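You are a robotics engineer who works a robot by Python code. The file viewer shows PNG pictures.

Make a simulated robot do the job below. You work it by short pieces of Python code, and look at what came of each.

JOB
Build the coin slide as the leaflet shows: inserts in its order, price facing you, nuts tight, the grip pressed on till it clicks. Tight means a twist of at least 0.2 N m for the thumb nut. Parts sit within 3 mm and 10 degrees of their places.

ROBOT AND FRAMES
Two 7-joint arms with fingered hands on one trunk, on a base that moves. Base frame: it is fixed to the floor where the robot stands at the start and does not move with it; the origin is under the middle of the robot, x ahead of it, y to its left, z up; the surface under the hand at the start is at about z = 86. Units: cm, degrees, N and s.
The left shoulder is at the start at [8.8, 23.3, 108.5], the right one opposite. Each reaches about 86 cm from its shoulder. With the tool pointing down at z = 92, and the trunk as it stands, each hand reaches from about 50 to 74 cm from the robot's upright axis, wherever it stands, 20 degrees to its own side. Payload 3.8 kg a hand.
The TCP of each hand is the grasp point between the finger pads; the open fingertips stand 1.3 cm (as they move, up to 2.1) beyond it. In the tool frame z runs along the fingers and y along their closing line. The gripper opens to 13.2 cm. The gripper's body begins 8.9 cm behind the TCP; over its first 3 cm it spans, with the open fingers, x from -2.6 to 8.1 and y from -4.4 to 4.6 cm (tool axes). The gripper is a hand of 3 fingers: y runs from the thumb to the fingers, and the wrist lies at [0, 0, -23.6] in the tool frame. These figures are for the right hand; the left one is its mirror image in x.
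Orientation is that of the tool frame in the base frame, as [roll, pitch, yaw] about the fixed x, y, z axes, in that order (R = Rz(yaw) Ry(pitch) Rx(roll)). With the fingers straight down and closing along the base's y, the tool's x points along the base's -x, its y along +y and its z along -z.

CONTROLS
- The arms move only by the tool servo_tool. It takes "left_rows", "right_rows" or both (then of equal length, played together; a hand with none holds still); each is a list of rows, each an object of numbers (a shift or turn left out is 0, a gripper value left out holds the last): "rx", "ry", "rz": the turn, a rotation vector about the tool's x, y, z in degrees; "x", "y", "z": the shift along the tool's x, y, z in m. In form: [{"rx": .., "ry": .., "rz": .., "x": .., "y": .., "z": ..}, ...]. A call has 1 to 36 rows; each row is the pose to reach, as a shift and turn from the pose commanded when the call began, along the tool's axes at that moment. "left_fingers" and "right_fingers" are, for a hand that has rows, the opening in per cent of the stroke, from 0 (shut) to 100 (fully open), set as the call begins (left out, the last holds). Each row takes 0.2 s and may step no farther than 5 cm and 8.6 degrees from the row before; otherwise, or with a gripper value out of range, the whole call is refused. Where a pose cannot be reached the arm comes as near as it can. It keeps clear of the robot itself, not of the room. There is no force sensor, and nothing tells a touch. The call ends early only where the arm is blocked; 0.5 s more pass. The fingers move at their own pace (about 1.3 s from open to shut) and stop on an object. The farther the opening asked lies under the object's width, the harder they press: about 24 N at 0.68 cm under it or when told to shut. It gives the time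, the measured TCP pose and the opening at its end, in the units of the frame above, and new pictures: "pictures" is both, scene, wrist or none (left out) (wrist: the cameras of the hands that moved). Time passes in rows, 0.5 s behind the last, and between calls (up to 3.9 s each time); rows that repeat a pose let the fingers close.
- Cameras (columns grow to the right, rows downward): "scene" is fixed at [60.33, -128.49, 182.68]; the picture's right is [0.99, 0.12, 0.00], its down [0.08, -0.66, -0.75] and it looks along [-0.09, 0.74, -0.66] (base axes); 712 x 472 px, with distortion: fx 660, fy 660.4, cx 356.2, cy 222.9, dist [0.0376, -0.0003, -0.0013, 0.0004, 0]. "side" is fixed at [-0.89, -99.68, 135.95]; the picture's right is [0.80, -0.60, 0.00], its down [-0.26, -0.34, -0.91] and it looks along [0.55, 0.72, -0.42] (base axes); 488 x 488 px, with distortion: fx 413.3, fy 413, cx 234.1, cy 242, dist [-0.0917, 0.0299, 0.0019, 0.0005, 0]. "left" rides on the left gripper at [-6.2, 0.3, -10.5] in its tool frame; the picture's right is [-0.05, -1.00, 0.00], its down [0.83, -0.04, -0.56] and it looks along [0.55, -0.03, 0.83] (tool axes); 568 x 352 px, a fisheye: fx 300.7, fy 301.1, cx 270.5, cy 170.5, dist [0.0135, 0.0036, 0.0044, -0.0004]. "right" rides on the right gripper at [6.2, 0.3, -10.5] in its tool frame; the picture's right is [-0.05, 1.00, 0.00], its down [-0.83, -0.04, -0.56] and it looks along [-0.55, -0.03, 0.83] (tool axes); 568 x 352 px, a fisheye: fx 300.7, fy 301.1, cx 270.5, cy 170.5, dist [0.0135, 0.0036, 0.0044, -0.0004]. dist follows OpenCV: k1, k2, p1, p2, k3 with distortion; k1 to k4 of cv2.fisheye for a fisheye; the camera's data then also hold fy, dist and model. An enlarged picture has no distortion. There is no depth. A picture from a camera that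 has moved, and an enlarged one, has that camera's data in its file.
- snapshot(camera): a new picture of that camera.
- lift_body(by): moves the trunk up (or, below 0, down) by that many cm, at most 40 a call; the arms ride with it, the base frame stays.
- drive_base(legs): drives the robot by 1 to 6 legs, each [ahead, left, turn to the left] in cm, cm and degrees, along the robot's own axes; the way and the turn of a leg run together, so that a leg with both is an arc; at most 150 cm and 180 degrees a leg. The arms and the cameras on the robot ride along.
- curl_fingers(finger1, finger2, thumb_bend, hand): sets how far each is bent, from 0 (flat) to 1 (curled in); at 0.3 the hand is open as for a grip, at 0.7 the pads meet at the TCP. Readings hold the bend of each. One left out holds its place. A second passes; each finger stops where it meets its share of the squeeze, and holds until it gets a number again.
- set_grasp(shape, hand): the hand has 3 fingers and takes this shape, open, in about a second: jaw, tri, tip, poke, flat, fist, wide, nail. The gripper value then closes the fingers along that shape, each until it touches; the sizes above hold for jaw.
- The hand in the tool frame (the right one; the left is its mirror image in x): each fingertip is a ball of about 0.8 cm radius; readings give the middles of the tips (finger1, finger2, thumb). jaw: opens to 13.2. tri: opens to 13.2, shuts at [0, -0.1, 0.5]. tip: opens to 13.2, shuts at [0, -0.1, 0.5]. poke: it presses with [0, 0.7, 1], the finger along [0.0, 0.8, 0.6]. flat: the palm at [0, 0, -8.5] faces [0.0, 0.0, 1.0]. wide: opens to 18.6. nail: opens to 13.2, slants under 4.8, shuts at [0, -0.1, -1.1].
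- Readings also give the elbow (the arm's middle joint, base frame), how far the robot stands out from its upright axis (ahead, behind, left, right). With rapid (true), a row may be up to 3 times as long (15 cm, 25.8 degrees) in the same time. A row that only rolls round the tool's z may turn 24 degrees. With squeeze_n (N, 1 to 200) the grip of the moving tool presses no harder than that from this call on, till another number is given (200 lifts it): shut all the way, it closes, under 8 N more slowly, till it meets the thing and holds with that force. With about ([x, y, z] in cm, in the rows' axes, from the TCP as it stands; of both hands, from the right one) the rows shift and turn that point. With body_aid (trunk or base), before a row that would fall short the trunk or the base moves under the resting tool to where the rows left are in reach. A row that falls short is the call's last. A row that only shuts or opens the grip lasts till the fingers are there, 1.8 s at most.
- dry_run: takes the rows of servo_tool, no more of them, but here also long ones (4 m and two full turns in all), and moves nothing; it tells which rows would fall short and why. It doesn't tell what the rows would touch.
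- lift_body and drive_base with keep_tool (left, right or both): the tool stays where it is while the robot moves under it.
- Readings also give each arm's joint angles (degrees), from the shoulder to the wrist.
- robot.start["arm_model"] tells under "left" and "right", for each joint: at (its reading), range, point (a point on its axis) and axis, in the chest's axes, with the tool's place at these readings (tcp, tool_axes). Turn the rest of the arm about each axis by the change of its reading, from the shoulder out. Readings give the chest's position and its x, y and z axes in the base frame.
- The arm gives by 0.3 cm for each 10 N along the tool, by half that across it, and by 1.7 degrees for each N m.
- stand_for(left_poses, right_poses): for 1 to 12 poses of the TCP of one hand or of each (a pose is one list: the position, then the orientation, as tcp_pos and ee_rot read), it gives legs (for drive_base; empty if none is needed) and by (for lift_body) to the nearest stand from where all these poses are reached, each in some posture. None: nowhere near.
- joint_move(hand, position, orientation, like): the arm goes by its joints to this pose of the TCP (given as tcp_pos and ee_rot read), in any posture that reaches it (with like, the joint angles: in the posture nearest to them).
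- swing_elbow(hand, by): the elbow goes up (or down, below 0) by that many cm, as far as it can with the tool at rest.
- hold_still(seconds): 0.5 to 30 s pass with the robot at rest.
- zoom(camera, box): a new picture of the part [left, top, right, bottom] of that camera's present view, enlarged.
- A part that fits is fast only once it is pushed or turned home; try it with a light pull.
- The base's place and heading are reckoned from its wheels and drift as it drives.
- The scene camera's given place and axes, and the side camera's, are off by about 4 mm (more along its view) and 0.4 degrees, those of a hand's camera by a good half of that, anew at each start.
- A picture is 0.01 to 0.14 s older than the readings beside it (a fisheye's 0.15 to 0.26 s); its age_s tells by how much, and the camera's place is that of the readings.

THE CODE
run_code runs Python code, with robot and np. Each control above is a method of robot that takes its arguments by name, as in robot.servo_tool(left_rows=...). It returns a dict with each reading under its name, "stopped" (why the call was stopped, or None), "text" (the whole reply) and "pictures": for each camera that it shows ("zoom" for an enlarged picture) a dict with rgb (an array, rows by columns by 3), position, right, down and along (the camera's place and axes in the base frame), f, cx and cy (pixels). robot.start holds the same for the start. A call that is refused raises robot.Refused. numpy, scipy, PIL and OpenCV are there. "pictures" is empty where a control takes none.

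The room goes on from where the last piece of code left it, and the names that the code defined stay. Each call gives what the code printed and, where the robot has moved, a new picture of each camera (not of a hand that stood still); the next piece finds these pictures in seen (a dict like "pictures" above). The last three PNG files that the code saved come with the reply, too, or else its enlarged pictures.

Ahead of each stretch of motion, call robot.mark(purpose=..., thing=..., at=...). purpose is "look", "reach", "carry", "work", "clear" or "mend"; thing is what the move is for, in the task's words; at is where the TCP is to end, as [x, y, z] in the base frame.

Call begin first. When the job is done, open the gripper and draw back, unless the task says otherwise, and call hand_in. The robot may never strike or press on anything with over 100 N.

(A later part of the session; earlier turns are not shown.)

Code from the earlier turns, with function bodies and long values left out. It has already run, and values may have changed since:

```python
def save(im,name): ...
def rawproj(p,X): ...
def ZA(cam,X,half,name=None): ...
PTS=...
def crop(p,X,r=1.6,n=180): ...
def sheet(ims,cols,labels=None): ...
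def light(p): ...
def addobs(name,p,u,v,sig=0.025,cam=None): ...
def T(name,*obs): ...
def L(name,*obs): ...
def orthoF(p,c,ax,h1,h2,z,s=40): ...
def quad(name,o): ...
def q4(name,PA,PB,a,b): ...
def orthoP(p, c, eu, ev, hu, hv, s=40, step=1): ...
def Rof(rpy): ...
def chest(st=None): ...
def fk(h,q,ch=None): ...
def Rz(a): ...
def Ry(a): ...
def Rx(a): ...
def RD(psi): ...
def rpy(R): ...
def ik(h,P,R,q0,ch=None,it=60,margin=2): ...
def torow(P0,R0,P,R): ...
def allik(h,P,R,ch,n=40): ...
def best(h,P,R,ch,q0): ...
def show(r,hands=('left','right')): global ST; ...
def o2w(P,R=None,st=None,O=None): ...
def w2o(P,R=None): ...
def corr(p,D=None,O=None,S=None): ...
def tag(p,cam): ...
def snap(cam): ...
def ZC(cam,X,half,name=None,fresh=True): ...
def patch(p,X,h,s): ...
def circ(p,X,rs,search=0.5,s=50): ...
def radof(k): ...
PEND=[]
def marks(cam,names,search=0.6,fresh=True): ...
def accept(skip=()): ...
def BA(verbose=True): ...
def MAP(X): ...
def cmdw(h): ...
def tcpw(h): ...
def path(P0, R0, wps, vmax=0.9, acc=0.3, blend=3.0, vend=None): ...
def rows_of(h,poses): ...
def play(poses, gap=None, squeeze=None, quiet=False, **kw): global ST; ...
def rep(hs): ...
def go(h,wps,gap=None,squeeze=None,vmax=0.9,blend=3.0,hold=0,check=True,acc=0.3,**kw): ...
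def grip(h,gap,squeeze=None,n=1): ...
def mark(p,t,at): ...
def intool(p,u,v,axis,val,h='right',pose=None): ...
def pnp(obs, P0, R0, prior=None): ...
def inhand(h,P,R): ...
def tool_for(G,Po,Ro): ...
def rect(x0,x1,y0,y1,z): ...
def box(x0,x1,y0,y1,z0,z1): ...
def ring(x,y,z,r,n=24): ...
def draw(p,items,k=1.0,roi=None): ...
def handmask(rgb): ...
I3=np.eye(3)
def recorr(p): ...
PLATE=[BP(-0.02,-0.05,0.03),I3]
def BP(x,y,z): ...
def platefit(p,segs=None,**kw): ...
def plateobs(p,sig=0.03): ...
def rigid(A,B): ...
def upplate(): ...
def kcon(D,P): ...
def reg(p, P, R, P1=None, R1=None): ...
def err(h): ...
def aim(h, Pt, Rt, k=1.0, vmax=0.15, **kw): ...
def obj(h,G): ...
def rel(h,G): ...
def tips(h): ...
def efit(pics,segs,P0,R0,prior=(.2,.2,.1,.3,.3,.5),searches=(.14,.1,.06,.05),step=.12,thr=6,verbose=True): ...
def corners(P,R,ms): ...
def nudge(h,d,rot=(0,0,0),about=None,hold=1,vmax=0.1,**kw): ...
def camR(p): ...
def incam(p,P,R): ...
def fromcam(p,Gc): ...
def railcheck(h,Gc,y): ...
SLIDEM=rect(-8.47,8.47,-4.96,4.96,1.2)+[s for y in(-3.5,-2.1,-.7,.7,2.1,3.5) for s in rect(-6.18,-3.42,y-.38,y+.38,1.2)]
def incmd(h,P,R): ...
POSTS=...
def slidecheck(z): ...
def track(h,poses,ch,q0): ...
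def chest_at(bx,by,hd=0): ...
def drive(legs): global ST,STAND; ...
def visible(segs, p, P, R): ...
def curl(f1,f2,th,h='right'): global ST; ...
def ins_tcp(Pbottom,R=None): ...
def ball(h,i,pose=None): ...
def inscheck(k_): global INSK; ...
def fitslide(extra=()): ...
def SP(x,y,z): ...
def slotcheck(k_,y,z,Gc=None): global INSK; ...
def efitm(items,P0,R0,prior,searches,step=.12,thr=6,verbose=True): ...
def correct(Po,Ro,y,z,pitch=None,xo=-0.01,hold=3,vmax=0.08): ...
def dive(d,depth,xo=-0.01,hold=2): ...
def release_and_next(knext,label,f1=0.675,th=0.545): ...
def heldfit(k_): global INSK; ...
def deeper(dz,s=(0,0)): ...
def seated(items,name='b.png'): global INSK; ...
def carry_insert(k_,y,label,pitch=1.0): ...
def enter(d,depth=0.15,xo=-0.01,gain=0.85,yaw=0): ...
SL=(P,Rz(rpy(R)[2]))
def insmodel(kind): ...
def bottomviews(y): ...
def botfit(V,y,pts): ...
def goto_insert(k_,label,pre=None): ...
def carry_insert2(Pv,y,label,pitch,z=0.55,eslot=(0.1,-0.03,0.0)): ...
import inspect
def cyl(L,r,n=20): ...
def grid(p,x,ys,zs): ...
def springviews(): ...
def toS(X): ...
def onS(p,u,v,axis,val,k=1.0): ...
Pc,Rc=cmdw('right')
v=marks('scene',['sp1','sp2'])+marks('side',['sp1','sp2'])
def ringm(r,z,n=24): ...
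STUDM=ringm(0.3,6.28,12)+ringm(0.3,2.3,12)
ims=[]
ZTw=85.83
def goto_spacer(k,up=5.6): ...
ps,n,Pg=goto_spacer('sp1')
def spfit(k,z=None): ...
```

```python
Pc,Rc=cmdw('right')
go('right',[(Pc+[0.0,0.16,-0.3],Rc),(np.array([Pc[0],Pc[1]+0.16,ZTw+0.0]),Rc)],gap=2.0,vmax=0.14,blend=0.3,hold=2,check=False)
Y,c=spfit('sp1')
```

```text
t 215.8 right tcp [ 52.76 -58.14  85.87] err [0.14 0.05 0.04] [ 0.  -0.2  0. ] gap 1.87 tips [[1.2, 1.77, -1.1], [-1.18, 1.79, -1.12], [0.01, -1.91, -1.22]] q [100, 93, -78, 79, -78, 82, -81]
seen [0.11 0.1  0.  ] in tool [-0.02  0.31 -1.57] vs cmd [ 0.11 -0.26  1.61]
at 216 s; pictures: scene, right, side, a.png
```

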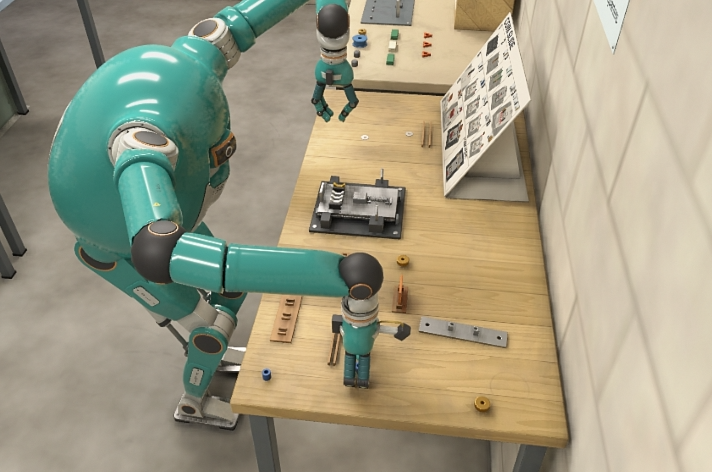

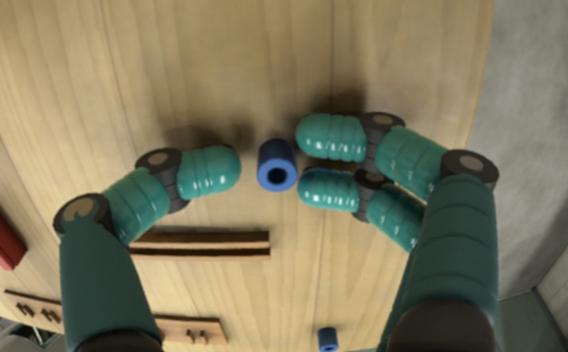

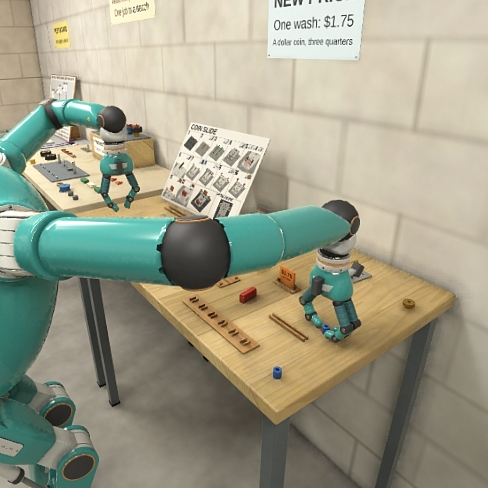

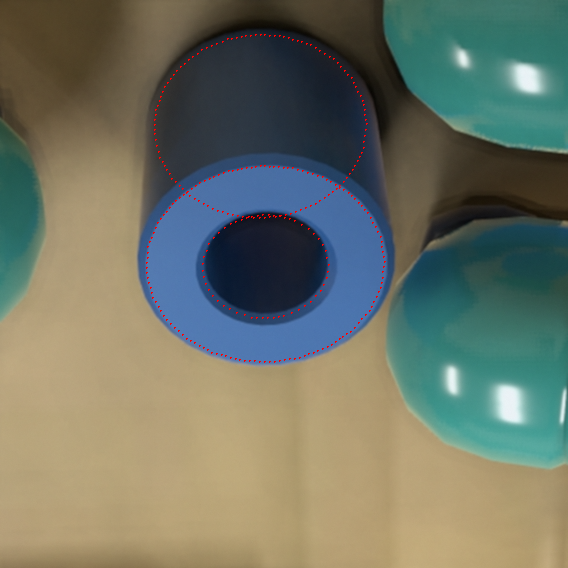

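```python
Pc,Rc=cmdw('right')
play({'right':[(Pc+[0,-0.06,0],Rc)]*7},{'right':0},squeeze=6)
Y,c=spfit('sp1')
a=ZC('side',PTS['sp1'],16); b=ZC('scene',PTS['sp1'],20); save(np.hstack([a['rgb'][:470],b['rgb'][:470]]),'b.png')
```

```text
t 217.8 right tcp [ 52.77 -58.09  85.93] err [0.15 0.16 0.1 ] [ 0.  -0.2  0. ] gap 0.48 tips [[1.22, 0.88, -1.12], [-1.22, 1.02, -1.04], [-0.01, -1.15, -1.27]] q [100, 93, -78, 79, -78, 82, -81]
seen [0.16 0.09 0.  ] in tool [ 0.02  0.38 -1.51] vs cmd [ 0.16 -0.21  1.61]
at 218 s; pictures: scene, right, side, a.png, b.png
```

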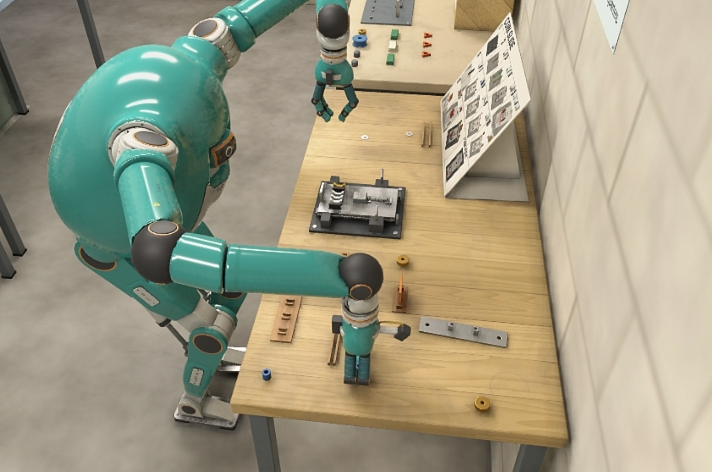

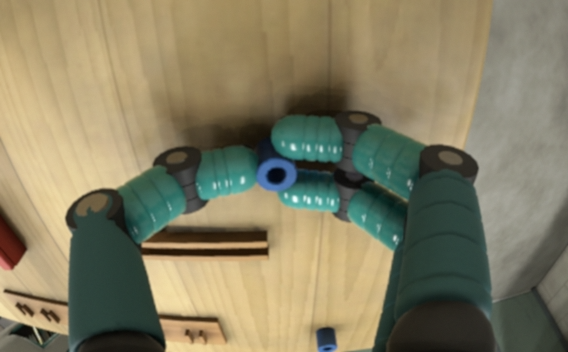

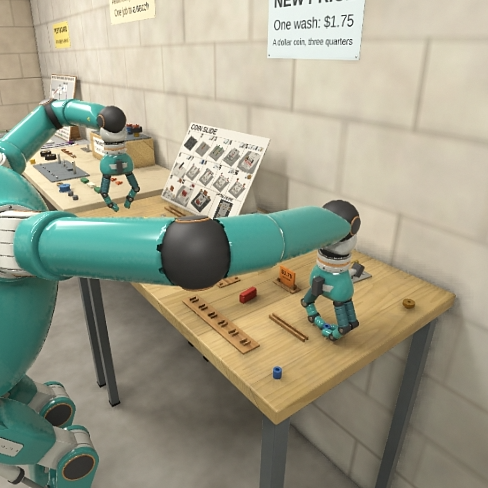

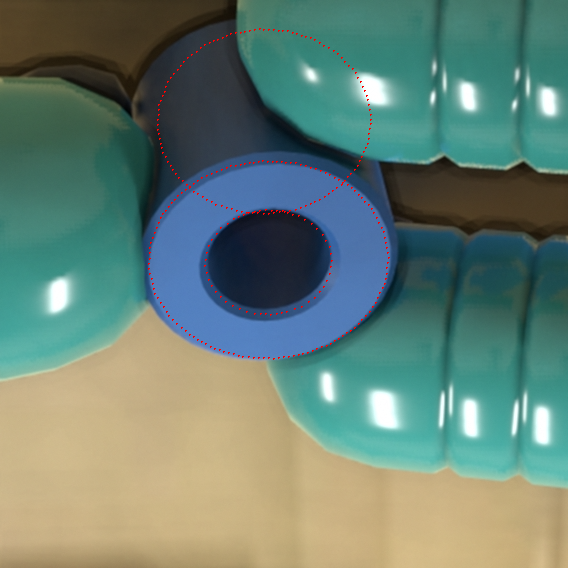

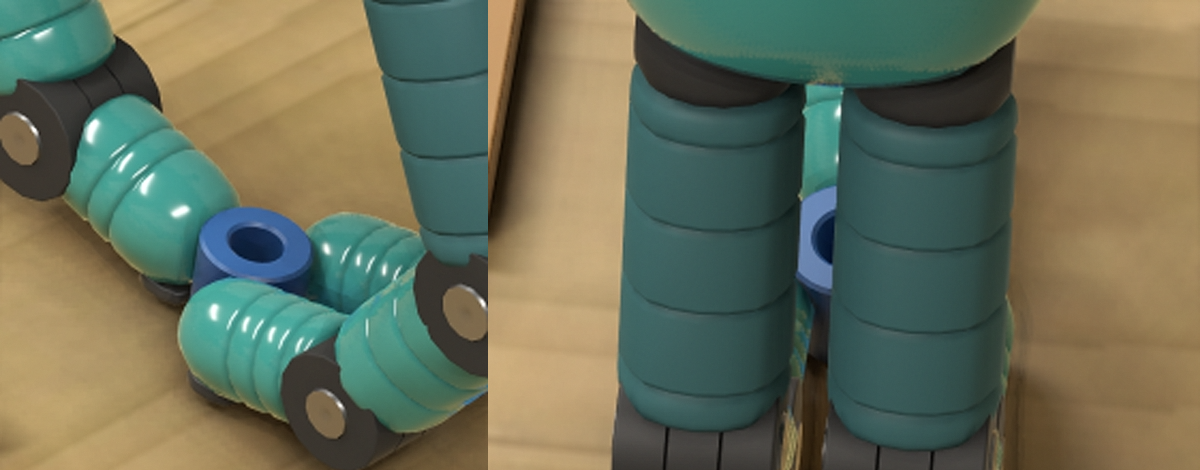

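```python
def arc(r,z,a0,a1,n=12):
    pts=[[r*np.cos(a),r*np.sin(a),z] for a in np.radians(np.linspace(a0,a1,n+1))]; return list(zip(pts,pts[1:]))
def cylsegs(p,P,R,r,z0,z1,ch=0.05,rh=None):
    # visible outline of an upright tube seen from above: z0 bottom, z1 top
    v=R.T@(p['position']-P); a=np.degrees(np.arctan2(v[1],v[0])); da=np.degrees(np.arccos(r/np.hypot(v[0],v[1])))
    S=arc(r,z0+ch,a-da+10,a+da-10,14)+arc(r-ch,z1,a+da+25,a+360-da-25,12)+arc(r-ch,z1,a-60,a+60,10)
    for s in(-1,1):
        t=np.radians(a+s*da); S.append(([r*np.cos(t),r*np.sin(t),z0+0.15],[r*np.cos(t),r*np.sin(t),z1-0.1]))
    if rh: S+=arc(rh,z1,a-70,a+70,8)+arc(rh-ch,z1-ch,a+110,a+250,8)
    return S
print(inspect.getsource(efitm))
P=Y-[0,0,1.6]+[0,0.17,0]; R=Rx(6)
for sr in((.12,.08),(.06,.04,.03)):
    P,R=efitm([(c,cylsegs(c,P,R,.75,0,1.6,rh=.42))],P,R,prior=(.2,.2,.1,5,5,.1),searches=sr,thr=1,step=.04)
print(P,rpy(R))
save(draw(c,[(cylsegs(c,P,R,.75,0,1.6,rh=.42),P,R,(255,0,0))]),'a.png')
```

```text
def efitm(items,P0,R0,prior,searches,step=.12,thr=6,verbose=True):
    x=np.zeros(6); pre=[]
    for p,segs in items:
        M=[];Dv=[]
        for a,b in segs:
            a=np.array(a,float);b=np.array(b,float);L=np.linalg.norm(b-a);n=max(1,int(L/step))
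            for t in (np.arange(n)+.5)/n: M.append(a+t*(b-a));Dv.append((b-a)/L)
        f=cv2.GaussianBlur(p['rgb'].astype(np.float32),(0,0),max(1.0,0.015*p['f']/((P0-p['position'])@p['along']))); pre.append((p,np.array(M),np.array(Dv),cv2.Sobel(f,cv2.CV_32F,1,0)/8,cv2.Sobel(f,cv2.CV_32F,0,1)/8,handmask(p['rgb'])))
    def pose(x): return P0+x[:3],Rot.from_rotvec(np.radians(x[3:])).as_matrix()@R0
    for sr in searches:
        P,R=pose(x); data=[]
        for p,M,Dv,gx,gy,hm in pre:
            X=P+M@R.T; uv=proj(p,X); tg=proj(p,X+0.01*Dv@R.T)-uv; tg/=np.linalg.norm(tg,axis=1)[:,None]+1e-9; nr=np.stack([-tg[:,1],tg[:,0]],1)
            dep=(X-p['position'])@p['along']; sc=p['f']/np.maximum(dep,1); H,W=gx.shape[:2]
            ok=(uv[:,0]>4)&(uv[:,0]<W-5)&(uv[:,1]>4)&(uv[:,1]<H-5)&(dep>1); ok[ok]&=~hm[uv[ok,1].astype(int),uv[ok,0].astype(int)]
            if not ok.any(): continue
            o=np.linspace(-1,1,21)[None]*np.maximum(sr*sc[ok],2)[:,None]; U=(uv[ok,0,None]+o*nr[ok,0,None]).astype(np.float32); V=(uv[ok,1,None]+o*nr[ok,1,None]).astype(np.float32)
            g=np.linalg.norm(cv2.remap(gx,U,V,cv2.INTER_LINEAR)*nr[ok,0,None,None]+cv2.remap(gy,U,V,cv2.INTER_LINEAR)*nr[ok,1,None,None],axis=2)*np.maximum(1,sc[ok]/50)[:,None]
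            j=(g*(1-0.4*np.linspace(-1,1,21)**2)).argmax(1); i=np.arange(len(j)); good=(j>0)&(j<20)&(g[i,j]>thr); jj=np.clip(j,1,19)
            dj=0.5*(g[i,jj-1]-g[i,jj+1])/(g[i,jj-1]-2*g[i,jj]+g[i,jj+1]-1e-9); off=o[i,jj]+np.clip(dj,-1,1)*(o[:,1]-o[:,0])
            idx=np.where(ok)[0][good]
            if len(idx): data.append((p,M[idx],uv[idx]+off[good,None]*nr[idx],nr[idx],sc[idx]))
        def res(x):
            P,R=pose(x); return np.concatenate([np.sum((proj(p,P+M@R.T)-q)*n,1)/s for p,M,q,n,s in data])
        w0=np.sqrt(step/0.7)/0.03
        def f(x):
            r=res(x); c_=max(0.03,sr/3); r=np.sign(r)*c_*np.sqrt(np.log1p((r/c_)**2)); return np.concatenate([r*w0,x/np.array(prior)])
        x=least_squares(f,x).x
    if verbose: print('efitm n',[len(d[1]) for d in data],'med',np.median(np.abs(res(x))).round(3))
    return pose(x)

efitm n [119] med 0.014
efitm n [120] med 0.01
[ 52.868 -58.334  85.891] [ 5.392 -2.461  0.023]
at 218 s; pictures: a.png
```

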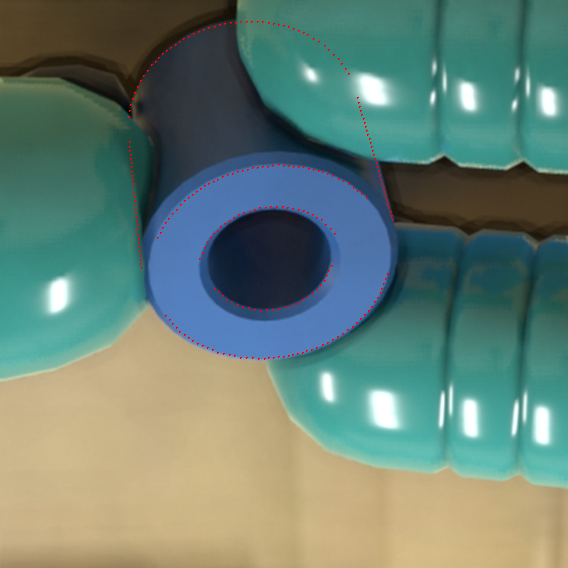

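```python
R=Rx(5.4)@Ry(-1.2)
G=inhand('right',P,R); GC=incam(c,P,R); print(G[0])
def carry_to_stud(G,s,label,hov=0.9,e=(0.15,0.05,0.03),endz=2.4):
    Pt,Rt=tool_for(G,BP(4.5,6.6*s,6.42+hov),I3)
    # keep the hand's own heading
    Pt=Pt-np.array(e); Pc,Rc=cmdw('right')
    mark('carry',label,Pt-[0,0,6.42+hov-endz])
    go('right',[(Pc+[0,0,1.6],Rc,0.16),(Pc+[0,2,9.5],Rc),([Pt[0],Pt[1]-8,96.8],Rt),(Pt+[0,0,1.8],Rt,0.5),(Pt,Rt,0.2)],blend=1.5,hold=3)
POSTM=lambda s: rect(3.0,6.0,5.25*s,8.05*s,2.3)
def studviews(s,h='right',zc=6.4):
    X=BP(4.5,6.6*s,zc)
    c=ZC(h,X+[0,0,0.8],60); cw=ZC(h,BP(2,3*s,2.3),150,fresh=False)
    a=ZC('side',X+[0,0,.6],14); b=ZC('scene',X+[0,0,.6],18)
    return c,cw,a,b
carry_to_stud(G,1,'spacer')
c,cw,a,b=studviews(1)
save(np.hstack([draw(c,[(STUDM,BP(4.5,6.6,0),I3,(255,0,0))]),draw(cw,[(SLIDEM,*SL,(0,0,255)),(POSTS,*PLATE,(255,0,0))])]),'a.png')
save(np.hstack([draw(a,[(STUDM,BP(4.5,6.6,0),I3,(255,0,0))])[:470],draw(b,[(STUDM,BP(4.5,6.6,0),I3,(255,0,0))])[:470]]),'b.png')
```

```text
[0.095 0.242 0.039]
t 222.5 right tcp [51.92 -8.   94.22] err [-0.07  0.2   0.29] [ 0.1 -0.3 -0. ] gap 0.44 tips [[1.21, 1.01, -1.02], [-1.22, 1.02, -1.04], [-0.03, -1.24, -1.27]] q [125, 36, -76, 81, -80, 99, -18]
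at 223 s; pictures: scene, right, side, a.png, b.png
```

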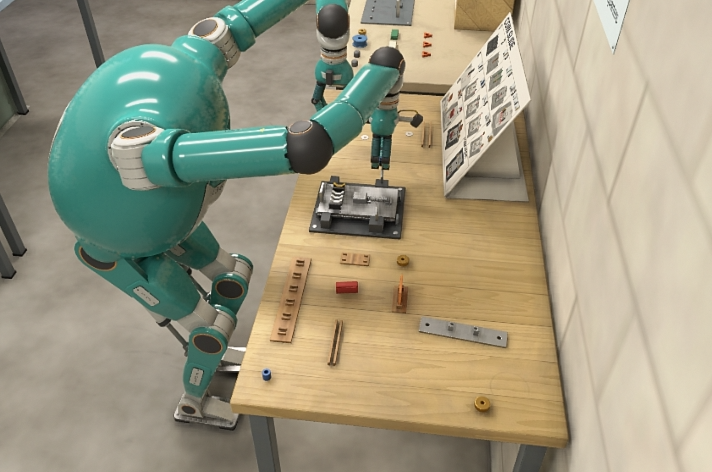

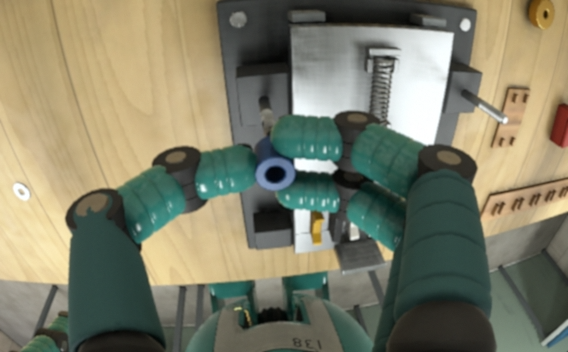

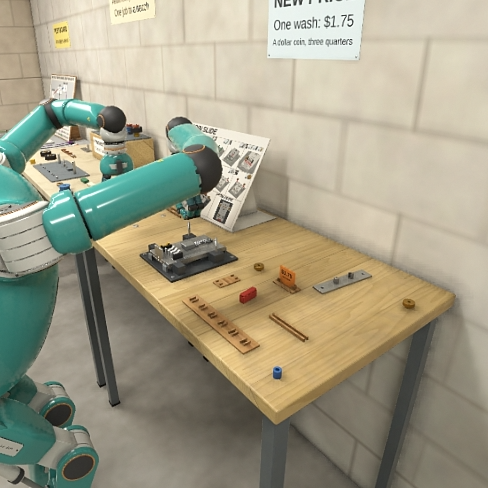

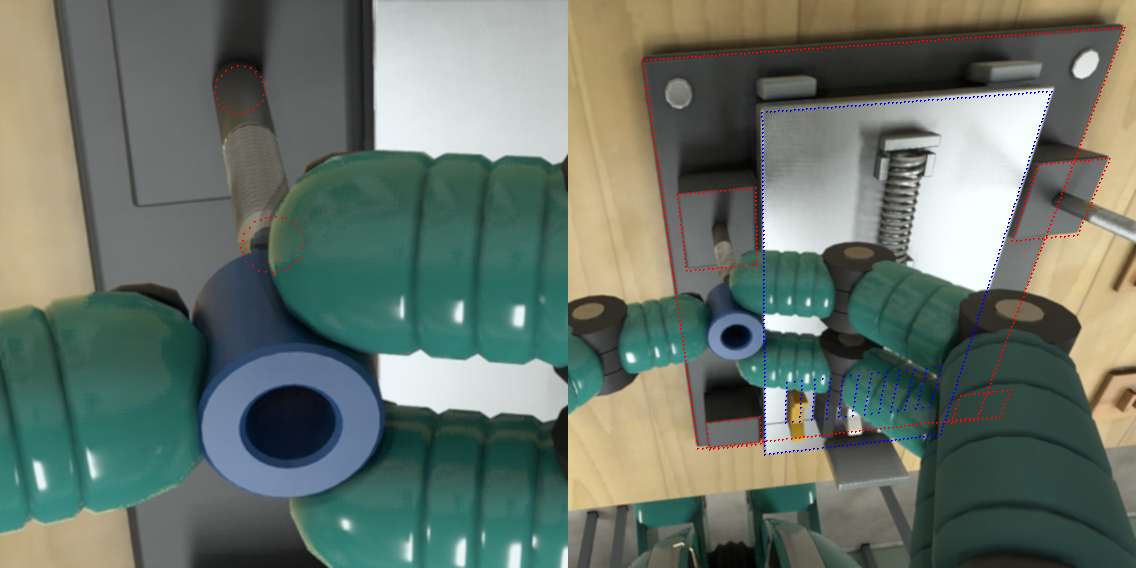

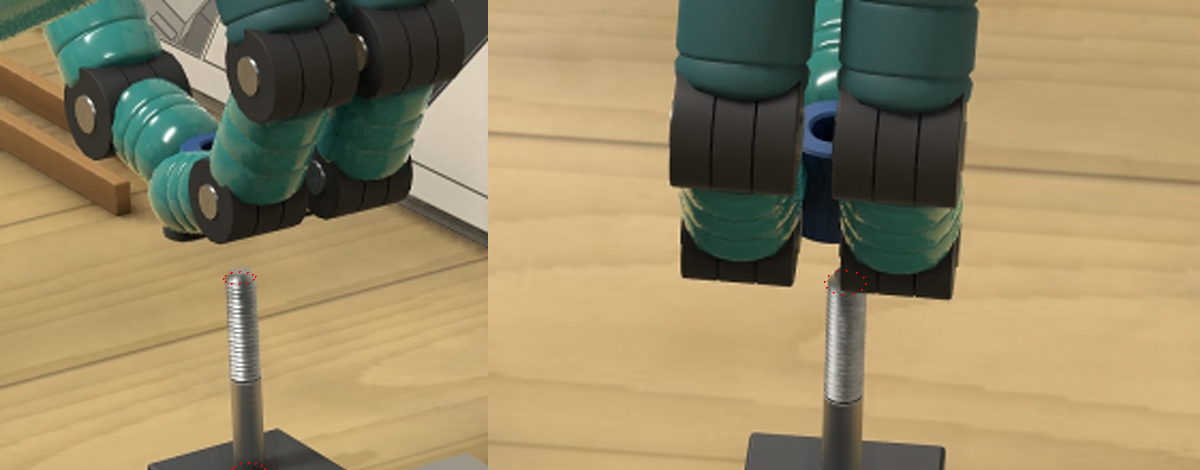

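```python
def tr(segs,P,R): return [(P+R@np.array(a,float),P+R@np.array(b,float)) for a,b in segs]
def platemodel(): # plate frame
    S=list(POSTS)+[(PLATE[1].T@(a-PLATE[0]),PLATE[1].T@(b-PLATE[0])) for a,b in tr(SLIDEM[:4],*SL)]
    return S
def studsegs(p,s,z0=2.6,z1=6.2):
    v=PLATE[1].T@(p['position']-BP(4.5,6.6*s,0)); a=np.arctan2(v[1],v[0]); da=np.arccos(.3/np.hypot(v[0],v[1]))
    return [([4.5+.3*np.cos(a+k*da),6.6*s+.3*np.sin(a+k*da),z0],[4.5+.3*np.cos(a+k*da),6.6*s+.3*np.sin(a+k*da),z1]) for k in(-1,1)]
def regplate(c,cw,s,z0=2.6):
    P,R=efitm([(cw,platemodel()+studsegs(cw,-s,z0)),(c,studsegs(c,s,z0)+POSTM(s))],*PLATE,prior=(.3,.3,.25,.15,.15,.3),searches=(.3,.2,.12,.07,.05),thr=2)
    print('reg',(P-PLATE[0]).round(2),rpy(R@PLATE[1].T).round(2)); return reg(c,P,R),reg(cw,P,R)
def toB(X): return PLATE[1].T@(X-PLATE[0])
def spacerfit(c,b,GC,s,extra=()):
    P,R=fromcam(c,GC)
    for sr in((.2,.12,.08),(.06,.04,.03)):
        its=[(c,cylsegs(c,P,R,.75,0,1.6,rh=.42))]+[(p,cylsegs(p,P,R,.75,0,1.6,rh=.42)) for p in extra]
        P,R=efitm(its,P,R,prior=(.2,.2,.1,5,5,.1),searches=sr,thr=1,step=.04,verbose=False)
    d=toB(P)-[4.5,6.6*s,6.42]; print('bottom rel tip',d.round(3),'rpy',rpy(R).round(1))
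    save(np.hstack([draw(c,[(cylsegs(c,P,R,.75,0,1.6,rh=.42),P,R,(255,0,0)),(STUDM,BP(4.5,6.6*s,0),I3,(255,255,0))]),draw(crop(b,P+[0,0,.3],1.9,568),[(cylsegs(b,P,R,.75,0,1.6,rh=.42),P,R,(255,0,0)),(STUDM,BP(4.5,6.6*s,0),I3,(255,255,0))])]),'a.png')
    return P,R,d
c2,cw2=regplate(c,cw,1)
P,R,d=spacerfit(c2,b,GC,1)
```

```text
efitm n [1021, 87] med 0.02
reg [0.14 0.06 0.12] [ 0.3  -0.09 -0.01]
bottom rel tip [-0.272  0.067  0.867] rpy [-1.8 -0.8 -0.1]
at 223 s; pictures: a.png
```

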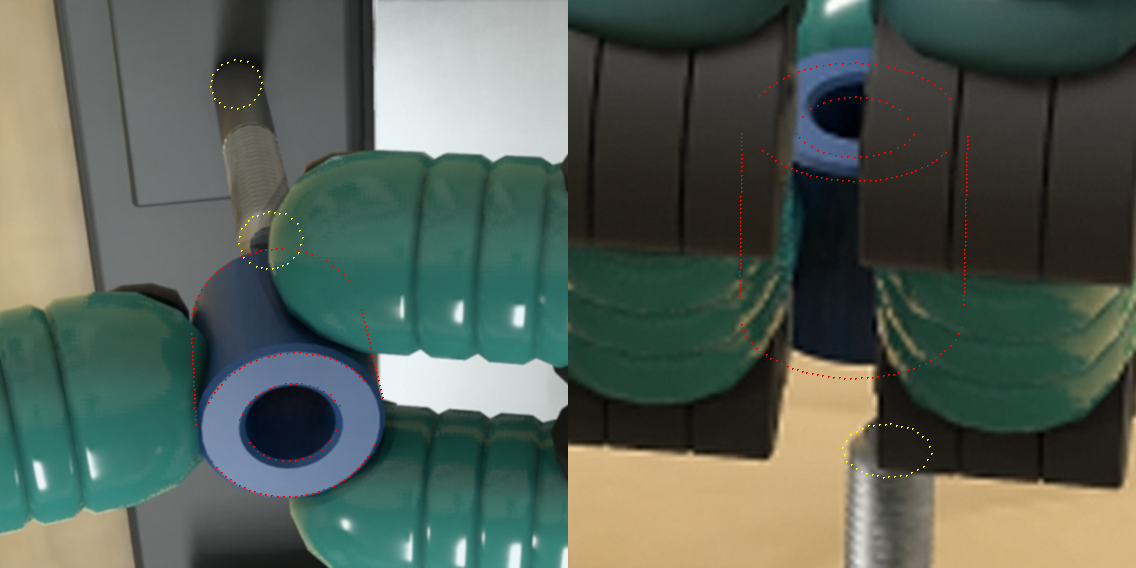

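```python
GC=incam(c2,P+0.12*(c2['position']-P)/np.linalg.norm(c2['position']-P)/0.85,R)
nudge('right',(0.15,-0.06,-0.72),hold=3)
c,cw,a,b=studviews(1); c2,cw2=regplate(c,cw,1)
P,R=fromcam(c2,GC); print('pred',(toB(P)-[4.5,6.6,6.42]).round(3),rpy(R).round(1))
def showsp(P,R,s,ps,name='a.png',n=480,r=1.9):
    save(np.hstack([draw(crop(p,P+[0,0,.4],r,n),[(cylsegs(p,P,R,.75,0,1.6,rh=.42),P,R,(255,0,0)),(STUDM,BP(4.5,6.6*s,0),I3,(255,255,0))]) for p in ps]),name)
showsp(P,R,1,(c2,b,a))
```

```text
t 223.6 right tcp [52.14 -8.2  93.2 ] err [-0.    0.06 -0.01] [ 0.1 -0.3 -0. ] gap 0.44 tips [[1.21, 1.01, -1.02], [-1.22, 1.02, -1.04], [-0.03, -1.24, -1.27]] q [124, 36, -76, 81, -80, 98, -18]
efitm n [1003, 69] med 0.021
reg [0.11 0.09 0.15] [ 0.2  -0.01  0.02]
pred [-0.097 -0.005  0.177] [-1.6 -0.8 -0.1]
at 224 s; pictures: scene, right, side, a.png
```

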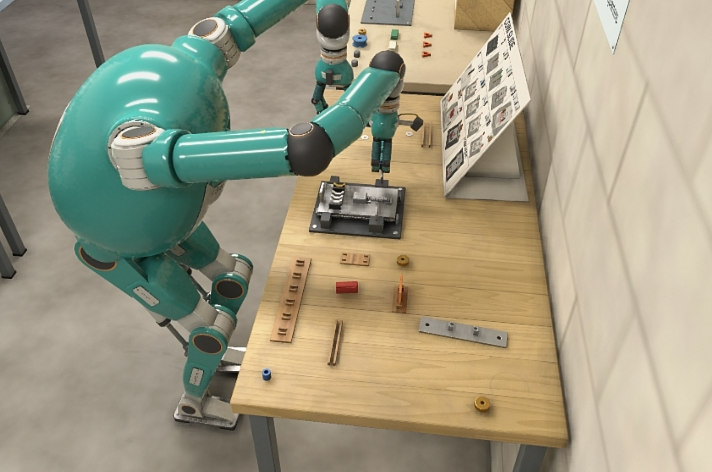

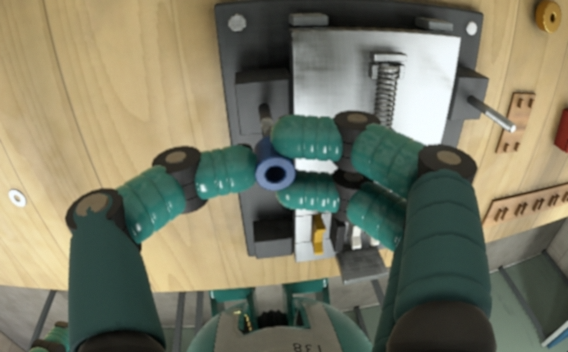

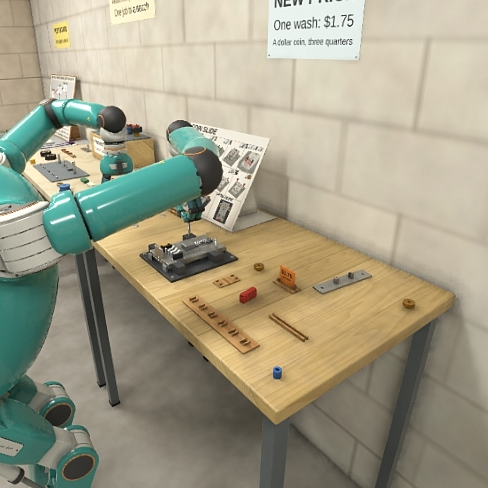

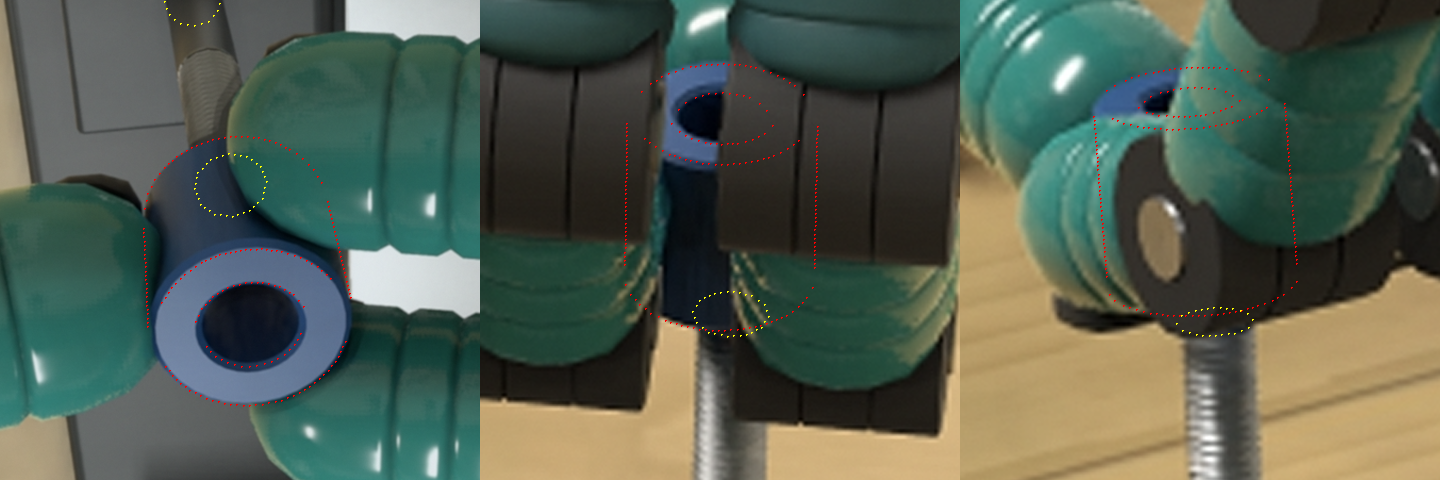

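```python
Pc,Rc=cmdw('right')
ps=[(Pc+np.array(s),Rc) for s in ((0.08,0,0),(0.08,0,-0.12),(0.08,0,-0.3),(0.08,0,-0.52),(0.08,0,-0.8))]
play({'right':ps+[ps[-1]]*2})
c,cw,a,b=studviews(1); c2,cw2=regplate(c,cw,1)
P,R=fromcam(c2,GC); print('pred',(toB(P)-[4.5,6.6,6.42]).round(3),rpy(R).round(1))
showsp(P,R,1,(c2,b,a))
```

```text
t 225.2 right tcp [52.3  -8.38 92.49] err [ 0.08 -0.13  0.08] [ 0.1 -0.3 -0.1] gap 0.45 tips [[1.19, 0.89, -1.12], [-1.19, 0.88, -1.12], [-0.03, -1.24, -1.27]] q [124, 36, -76, 81, -81, 98, -18]
efitm n [963, 50] med 0.019
reg [0.14 0.01 0.14] [ 0.13 -0.15  0.02]
pred [ 0.034 -0.104 -0.568] [-1.7 -0.6 -0.1]
at 225 s; pictures: scene, right, side, a.png
```

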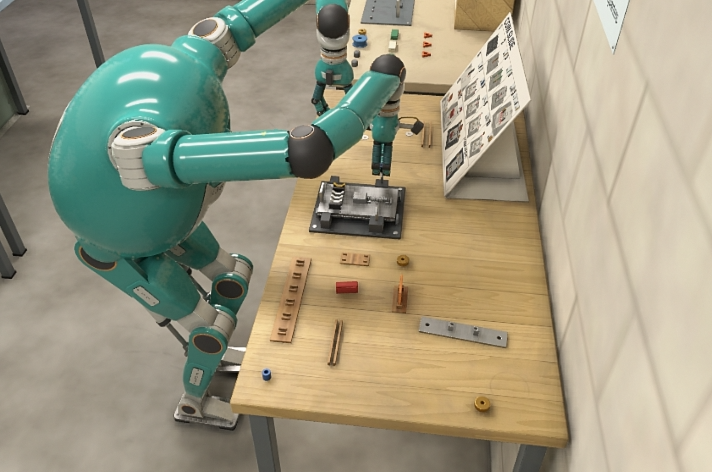

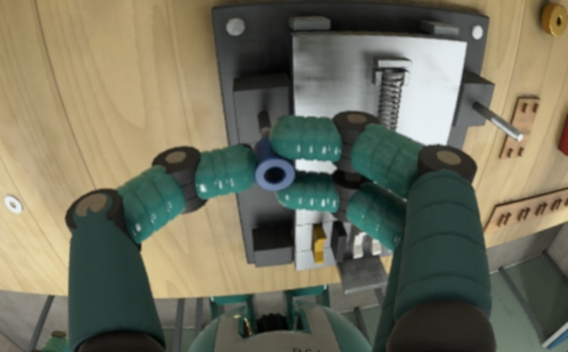

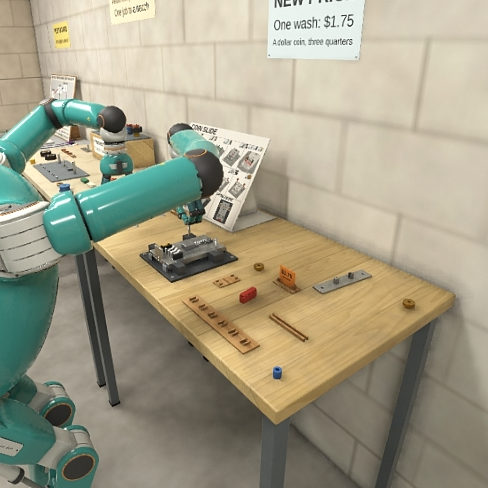

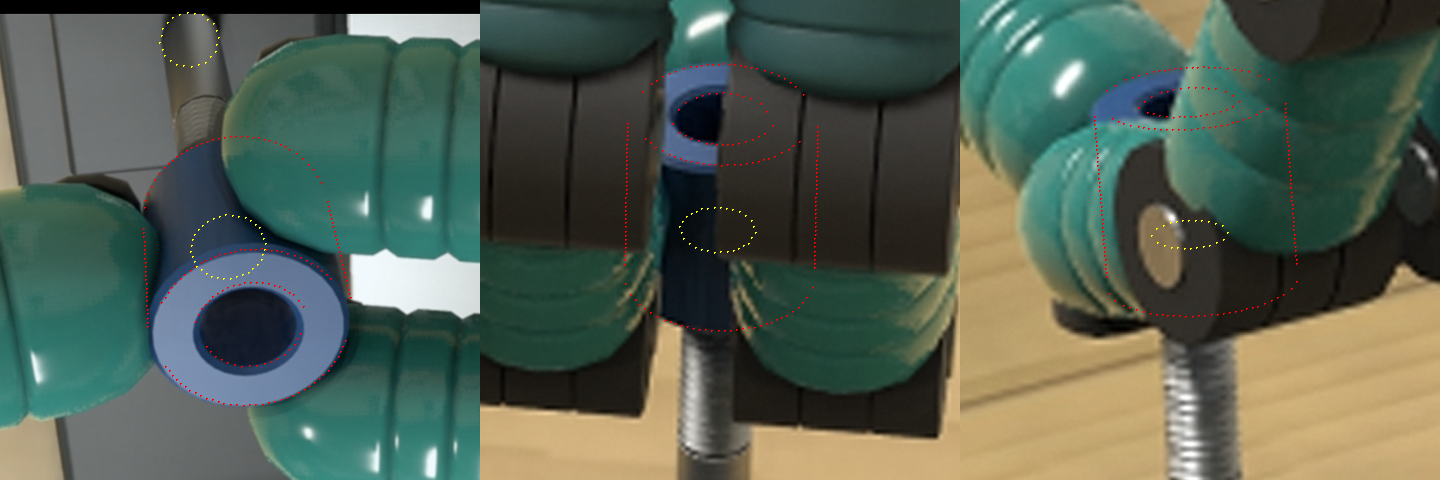

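```python
Pc,Rc=cmdw('right')
go('right',[(Pc+[0,0.04,-0.5],Rc),(Pc+[-0.02,0.06,-3.25],Rc)],vmax=0.14,blend=0.3,check=False,hold=1)
c,cw,a,b=studviews(1,zc=3.0); c2,cw2=regplate(c,cw,1,z0=4.6)
P,R=fromcam(c2,GC); print('pred',(toB(P)-[4.5,6.6,2.3]).round(3),rpy(R).round(1))
showsp(P,R,1,(c2,b,a))
```

```text
t 226.9 right tcp [52.28 -8.31 89.08] err [ 0.08 -0.12 -0.08] [ 0.1 -0.3 -0. ] gap 0.44 tips [[1.19, 0.89, -1.12], [-1.19, 1.05, -1.08], [-0.03, -1.24, -1.27]] q [121, 36, -78, 82, -83, 95, -18]
efitm n [722, 53] med 0.019
reg [0.14 0.12 0.  ] [ 0.27 -0.29  0.06]
pred [ 0.019 -0.059  0.255] [-1.7 -0.5 -0.1]
at 227 s; pictures: scene, right, side, a.png
```

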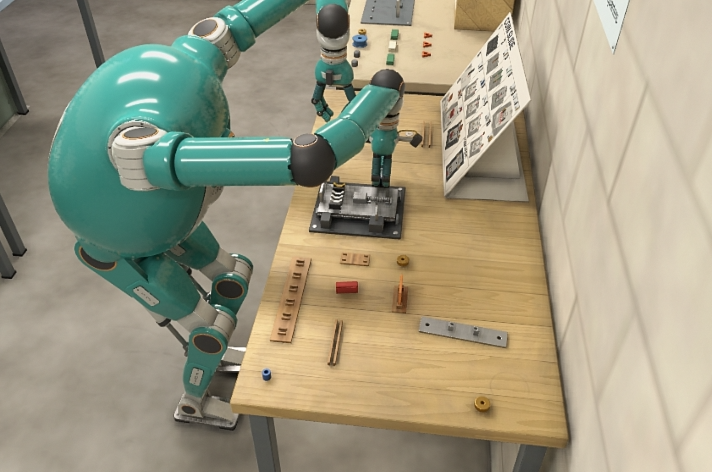

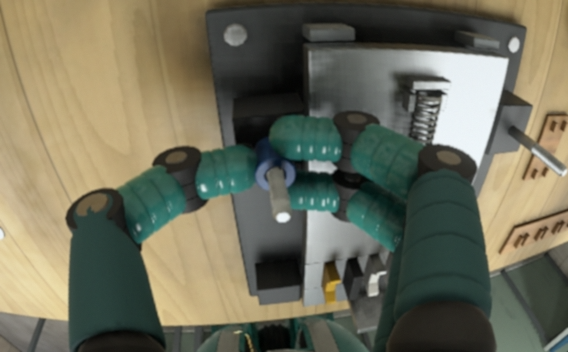

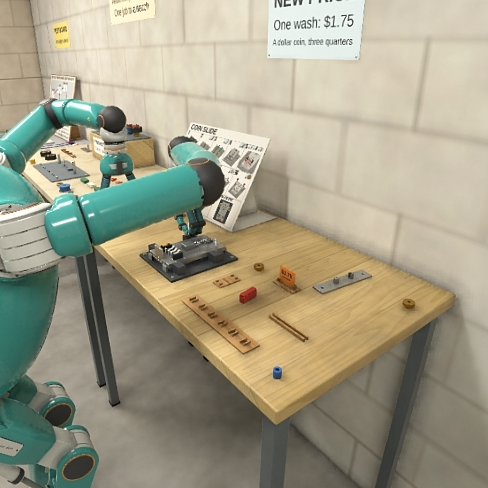

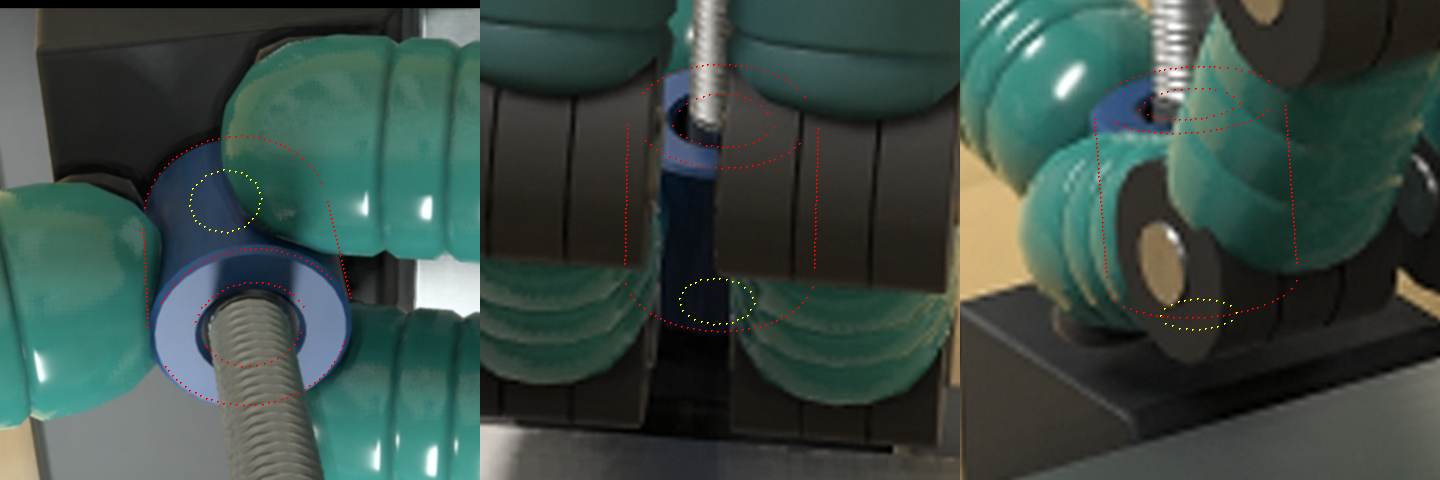

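```python
Pc,Rc=cmdw('right')
mark('clear','spacer',Pc+[0,0,5])
grip('right',2.0,n=2)
Rg=Rx(-4.5)@RD(180)
P=PTS['sp2']; Pg=np.array([P[0],P[1]+0.2+0.1,ZTw+0.12])
mark('reach','spacer',Pg)
ps=path(Pc,Rc,[(Pc+[0,0,6.2],Rc,0.4),([Pc[0]-3,Pc[1]-14,96.8],Rg),(Pg+[1,4,7],Rg),(Pg+[0,0,3.5],Rg),(Pg+[0,0,2.0],Rg,0.4)],blend=1.5,acc=0.35)
print(robot.dry_run(right_rows=rows_of('right',ps))['text'][:200])
play({'right':ps+[ps[-1]]*2})
Y,c=spfit('sp2')
a=ZC('side',BP(4.5,6.6,3.5),16); b=ZC('scene',BP(4.5,6.6,3.5),20); save(np.hstack([a['rgb'][:470],b['rgb'][:470]]),'b.png')
```

```text
t 228.2 right tcp [52.28 -8.31 89.08] err [ 0.08 -0.12 -0.08] [ 0.1 -0.3 -0. ] gap 1.82 tips [[1.17, 1.77, -1.16], [-1.16, 1.8, -1.09], [0.05, -1.93, -1.24]] q [121, 36, -78, 82, -83, 95, -18]
every row is in reach
right fingertips at the last pose, as now bent (base frame): [[38.5, -63.4, 89.3], [36.1, -63.4, 89.3], [37.3, -59.7, 89.1]]
t 232.5 right tcp [ 36.82 -61.57  88.08] err [-0.04 -0.11  0.13] [-0.1 -0.2  0.1] gap 1.82 tips [[1.17, 1.77, -1.16], [-1.16, 1.8, -1.09], [0.05, -1.93, -1.24]] q [101, 122, -86, 111, -79, 77, -79]
seen [-0.01  0.09  0.  ] in tool [0.02 0.05 0.64] vs cmd [-0.01 -0.21 -0.51]
at 233 s; pictures: scene, right, side, a.png, b.png
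```

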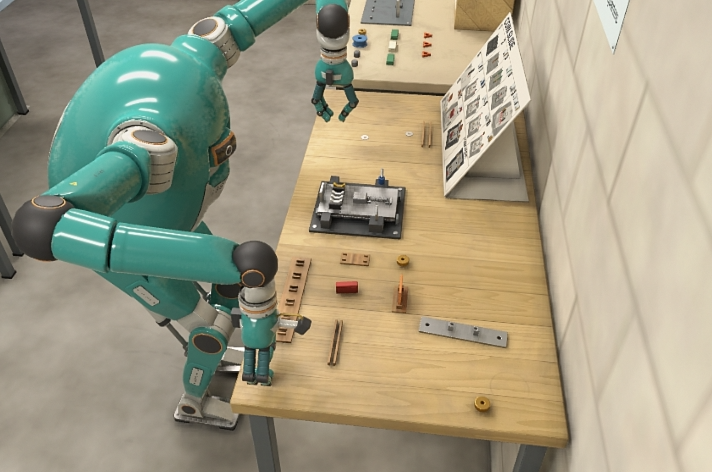

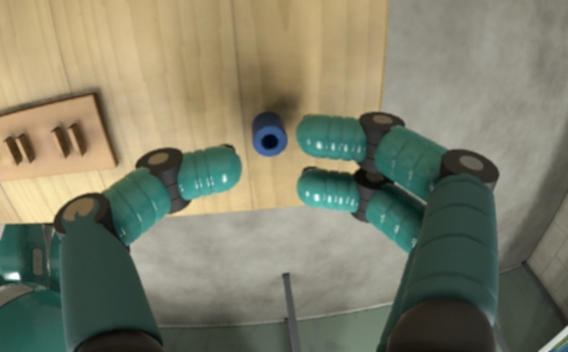

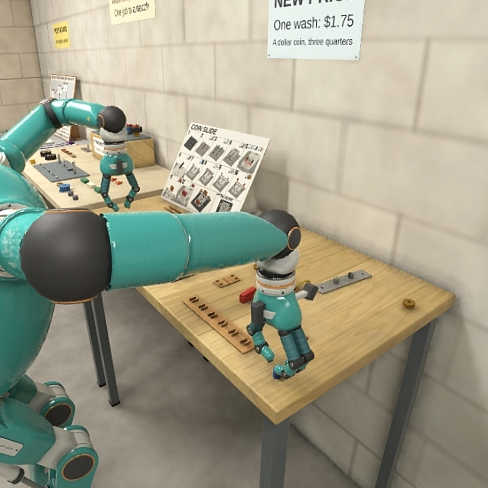

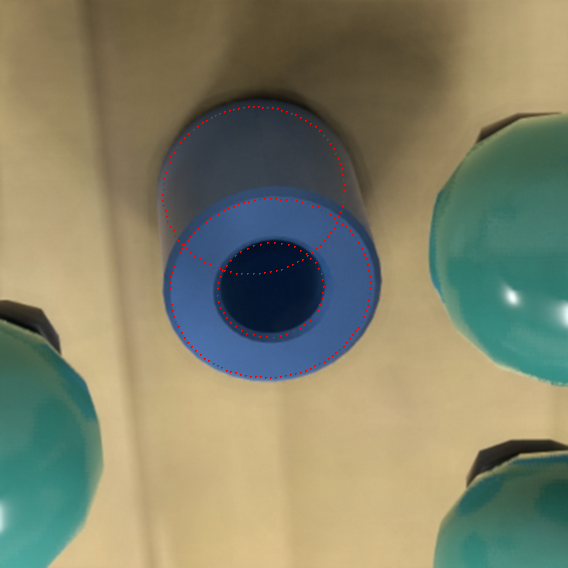

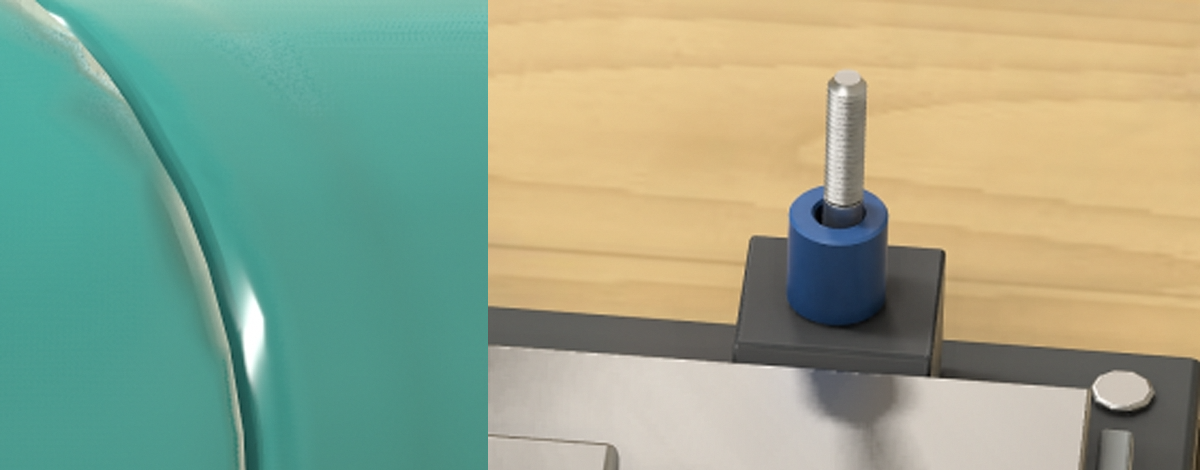

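```python
Pc,Rc=cmdw('right')
go('right',[(np.array([Pc[0]+0.02,Pc[1]+0.04,ZTw+0.12]),Rc)],vmax=0.14,hold=1,check=False)
grip('right',0,squeeze=6,n=5)
Y,c=spfit('sp2')
P=Y-[0,0,1.6]; R=I3
for sr in((.2,.12,.08),(.06,.04,.03)):
    P,R=efitm([(c,cylsegs(c,P,R,.75,0,1.6,rh=.42))],P,R,prior=(.2,.2,.1,5,5,.1),searches=sr,thr=1,step=.04)
print(P,rpy(R))
save(draw(c,[(cylsegs(c,P,R,.75,0,1.6,rh=.42),P,R,(255,0,0))]),'a.png')
```

```text
t 233.8 right tcp [ 36.91 -61.52  86.06] err [ 0.03 -0.1   0.11] [-0.1 -0.2  0. ] gap 1.82 tips [[1.17, 1.77, -1.16], [-1.16, 1.8, -1.09], [0.05, -1.93, -1.24]] q [99, 121, -87, 111, -80, 73, -78]
t 235.4 right tcp [ 36.91 -61.52  86.09] err [ 0.03 -0.1   0.14] [-0.1 -0.2  0. ] gap 0.48 tips [[1.15, 0.9, -1.13], [-1.28, 1.01, -1.06], [0.04, -1.27, -1.21]] q [99, 121, -87, 111, -80, 73, -78]
seen [-0.12  0.12  0.  ] in tool [-0.16  0.24 -1.34] vs cmd [-0.14 -0.22  1.49]
efitm n [121] med 0.018
efitm n [120] med 0.009
[ 36.826 -61.624  85.866] [ 1.079 -3.399 -0.046]
at 235 s; pictures: scene, right, side, a.png
```

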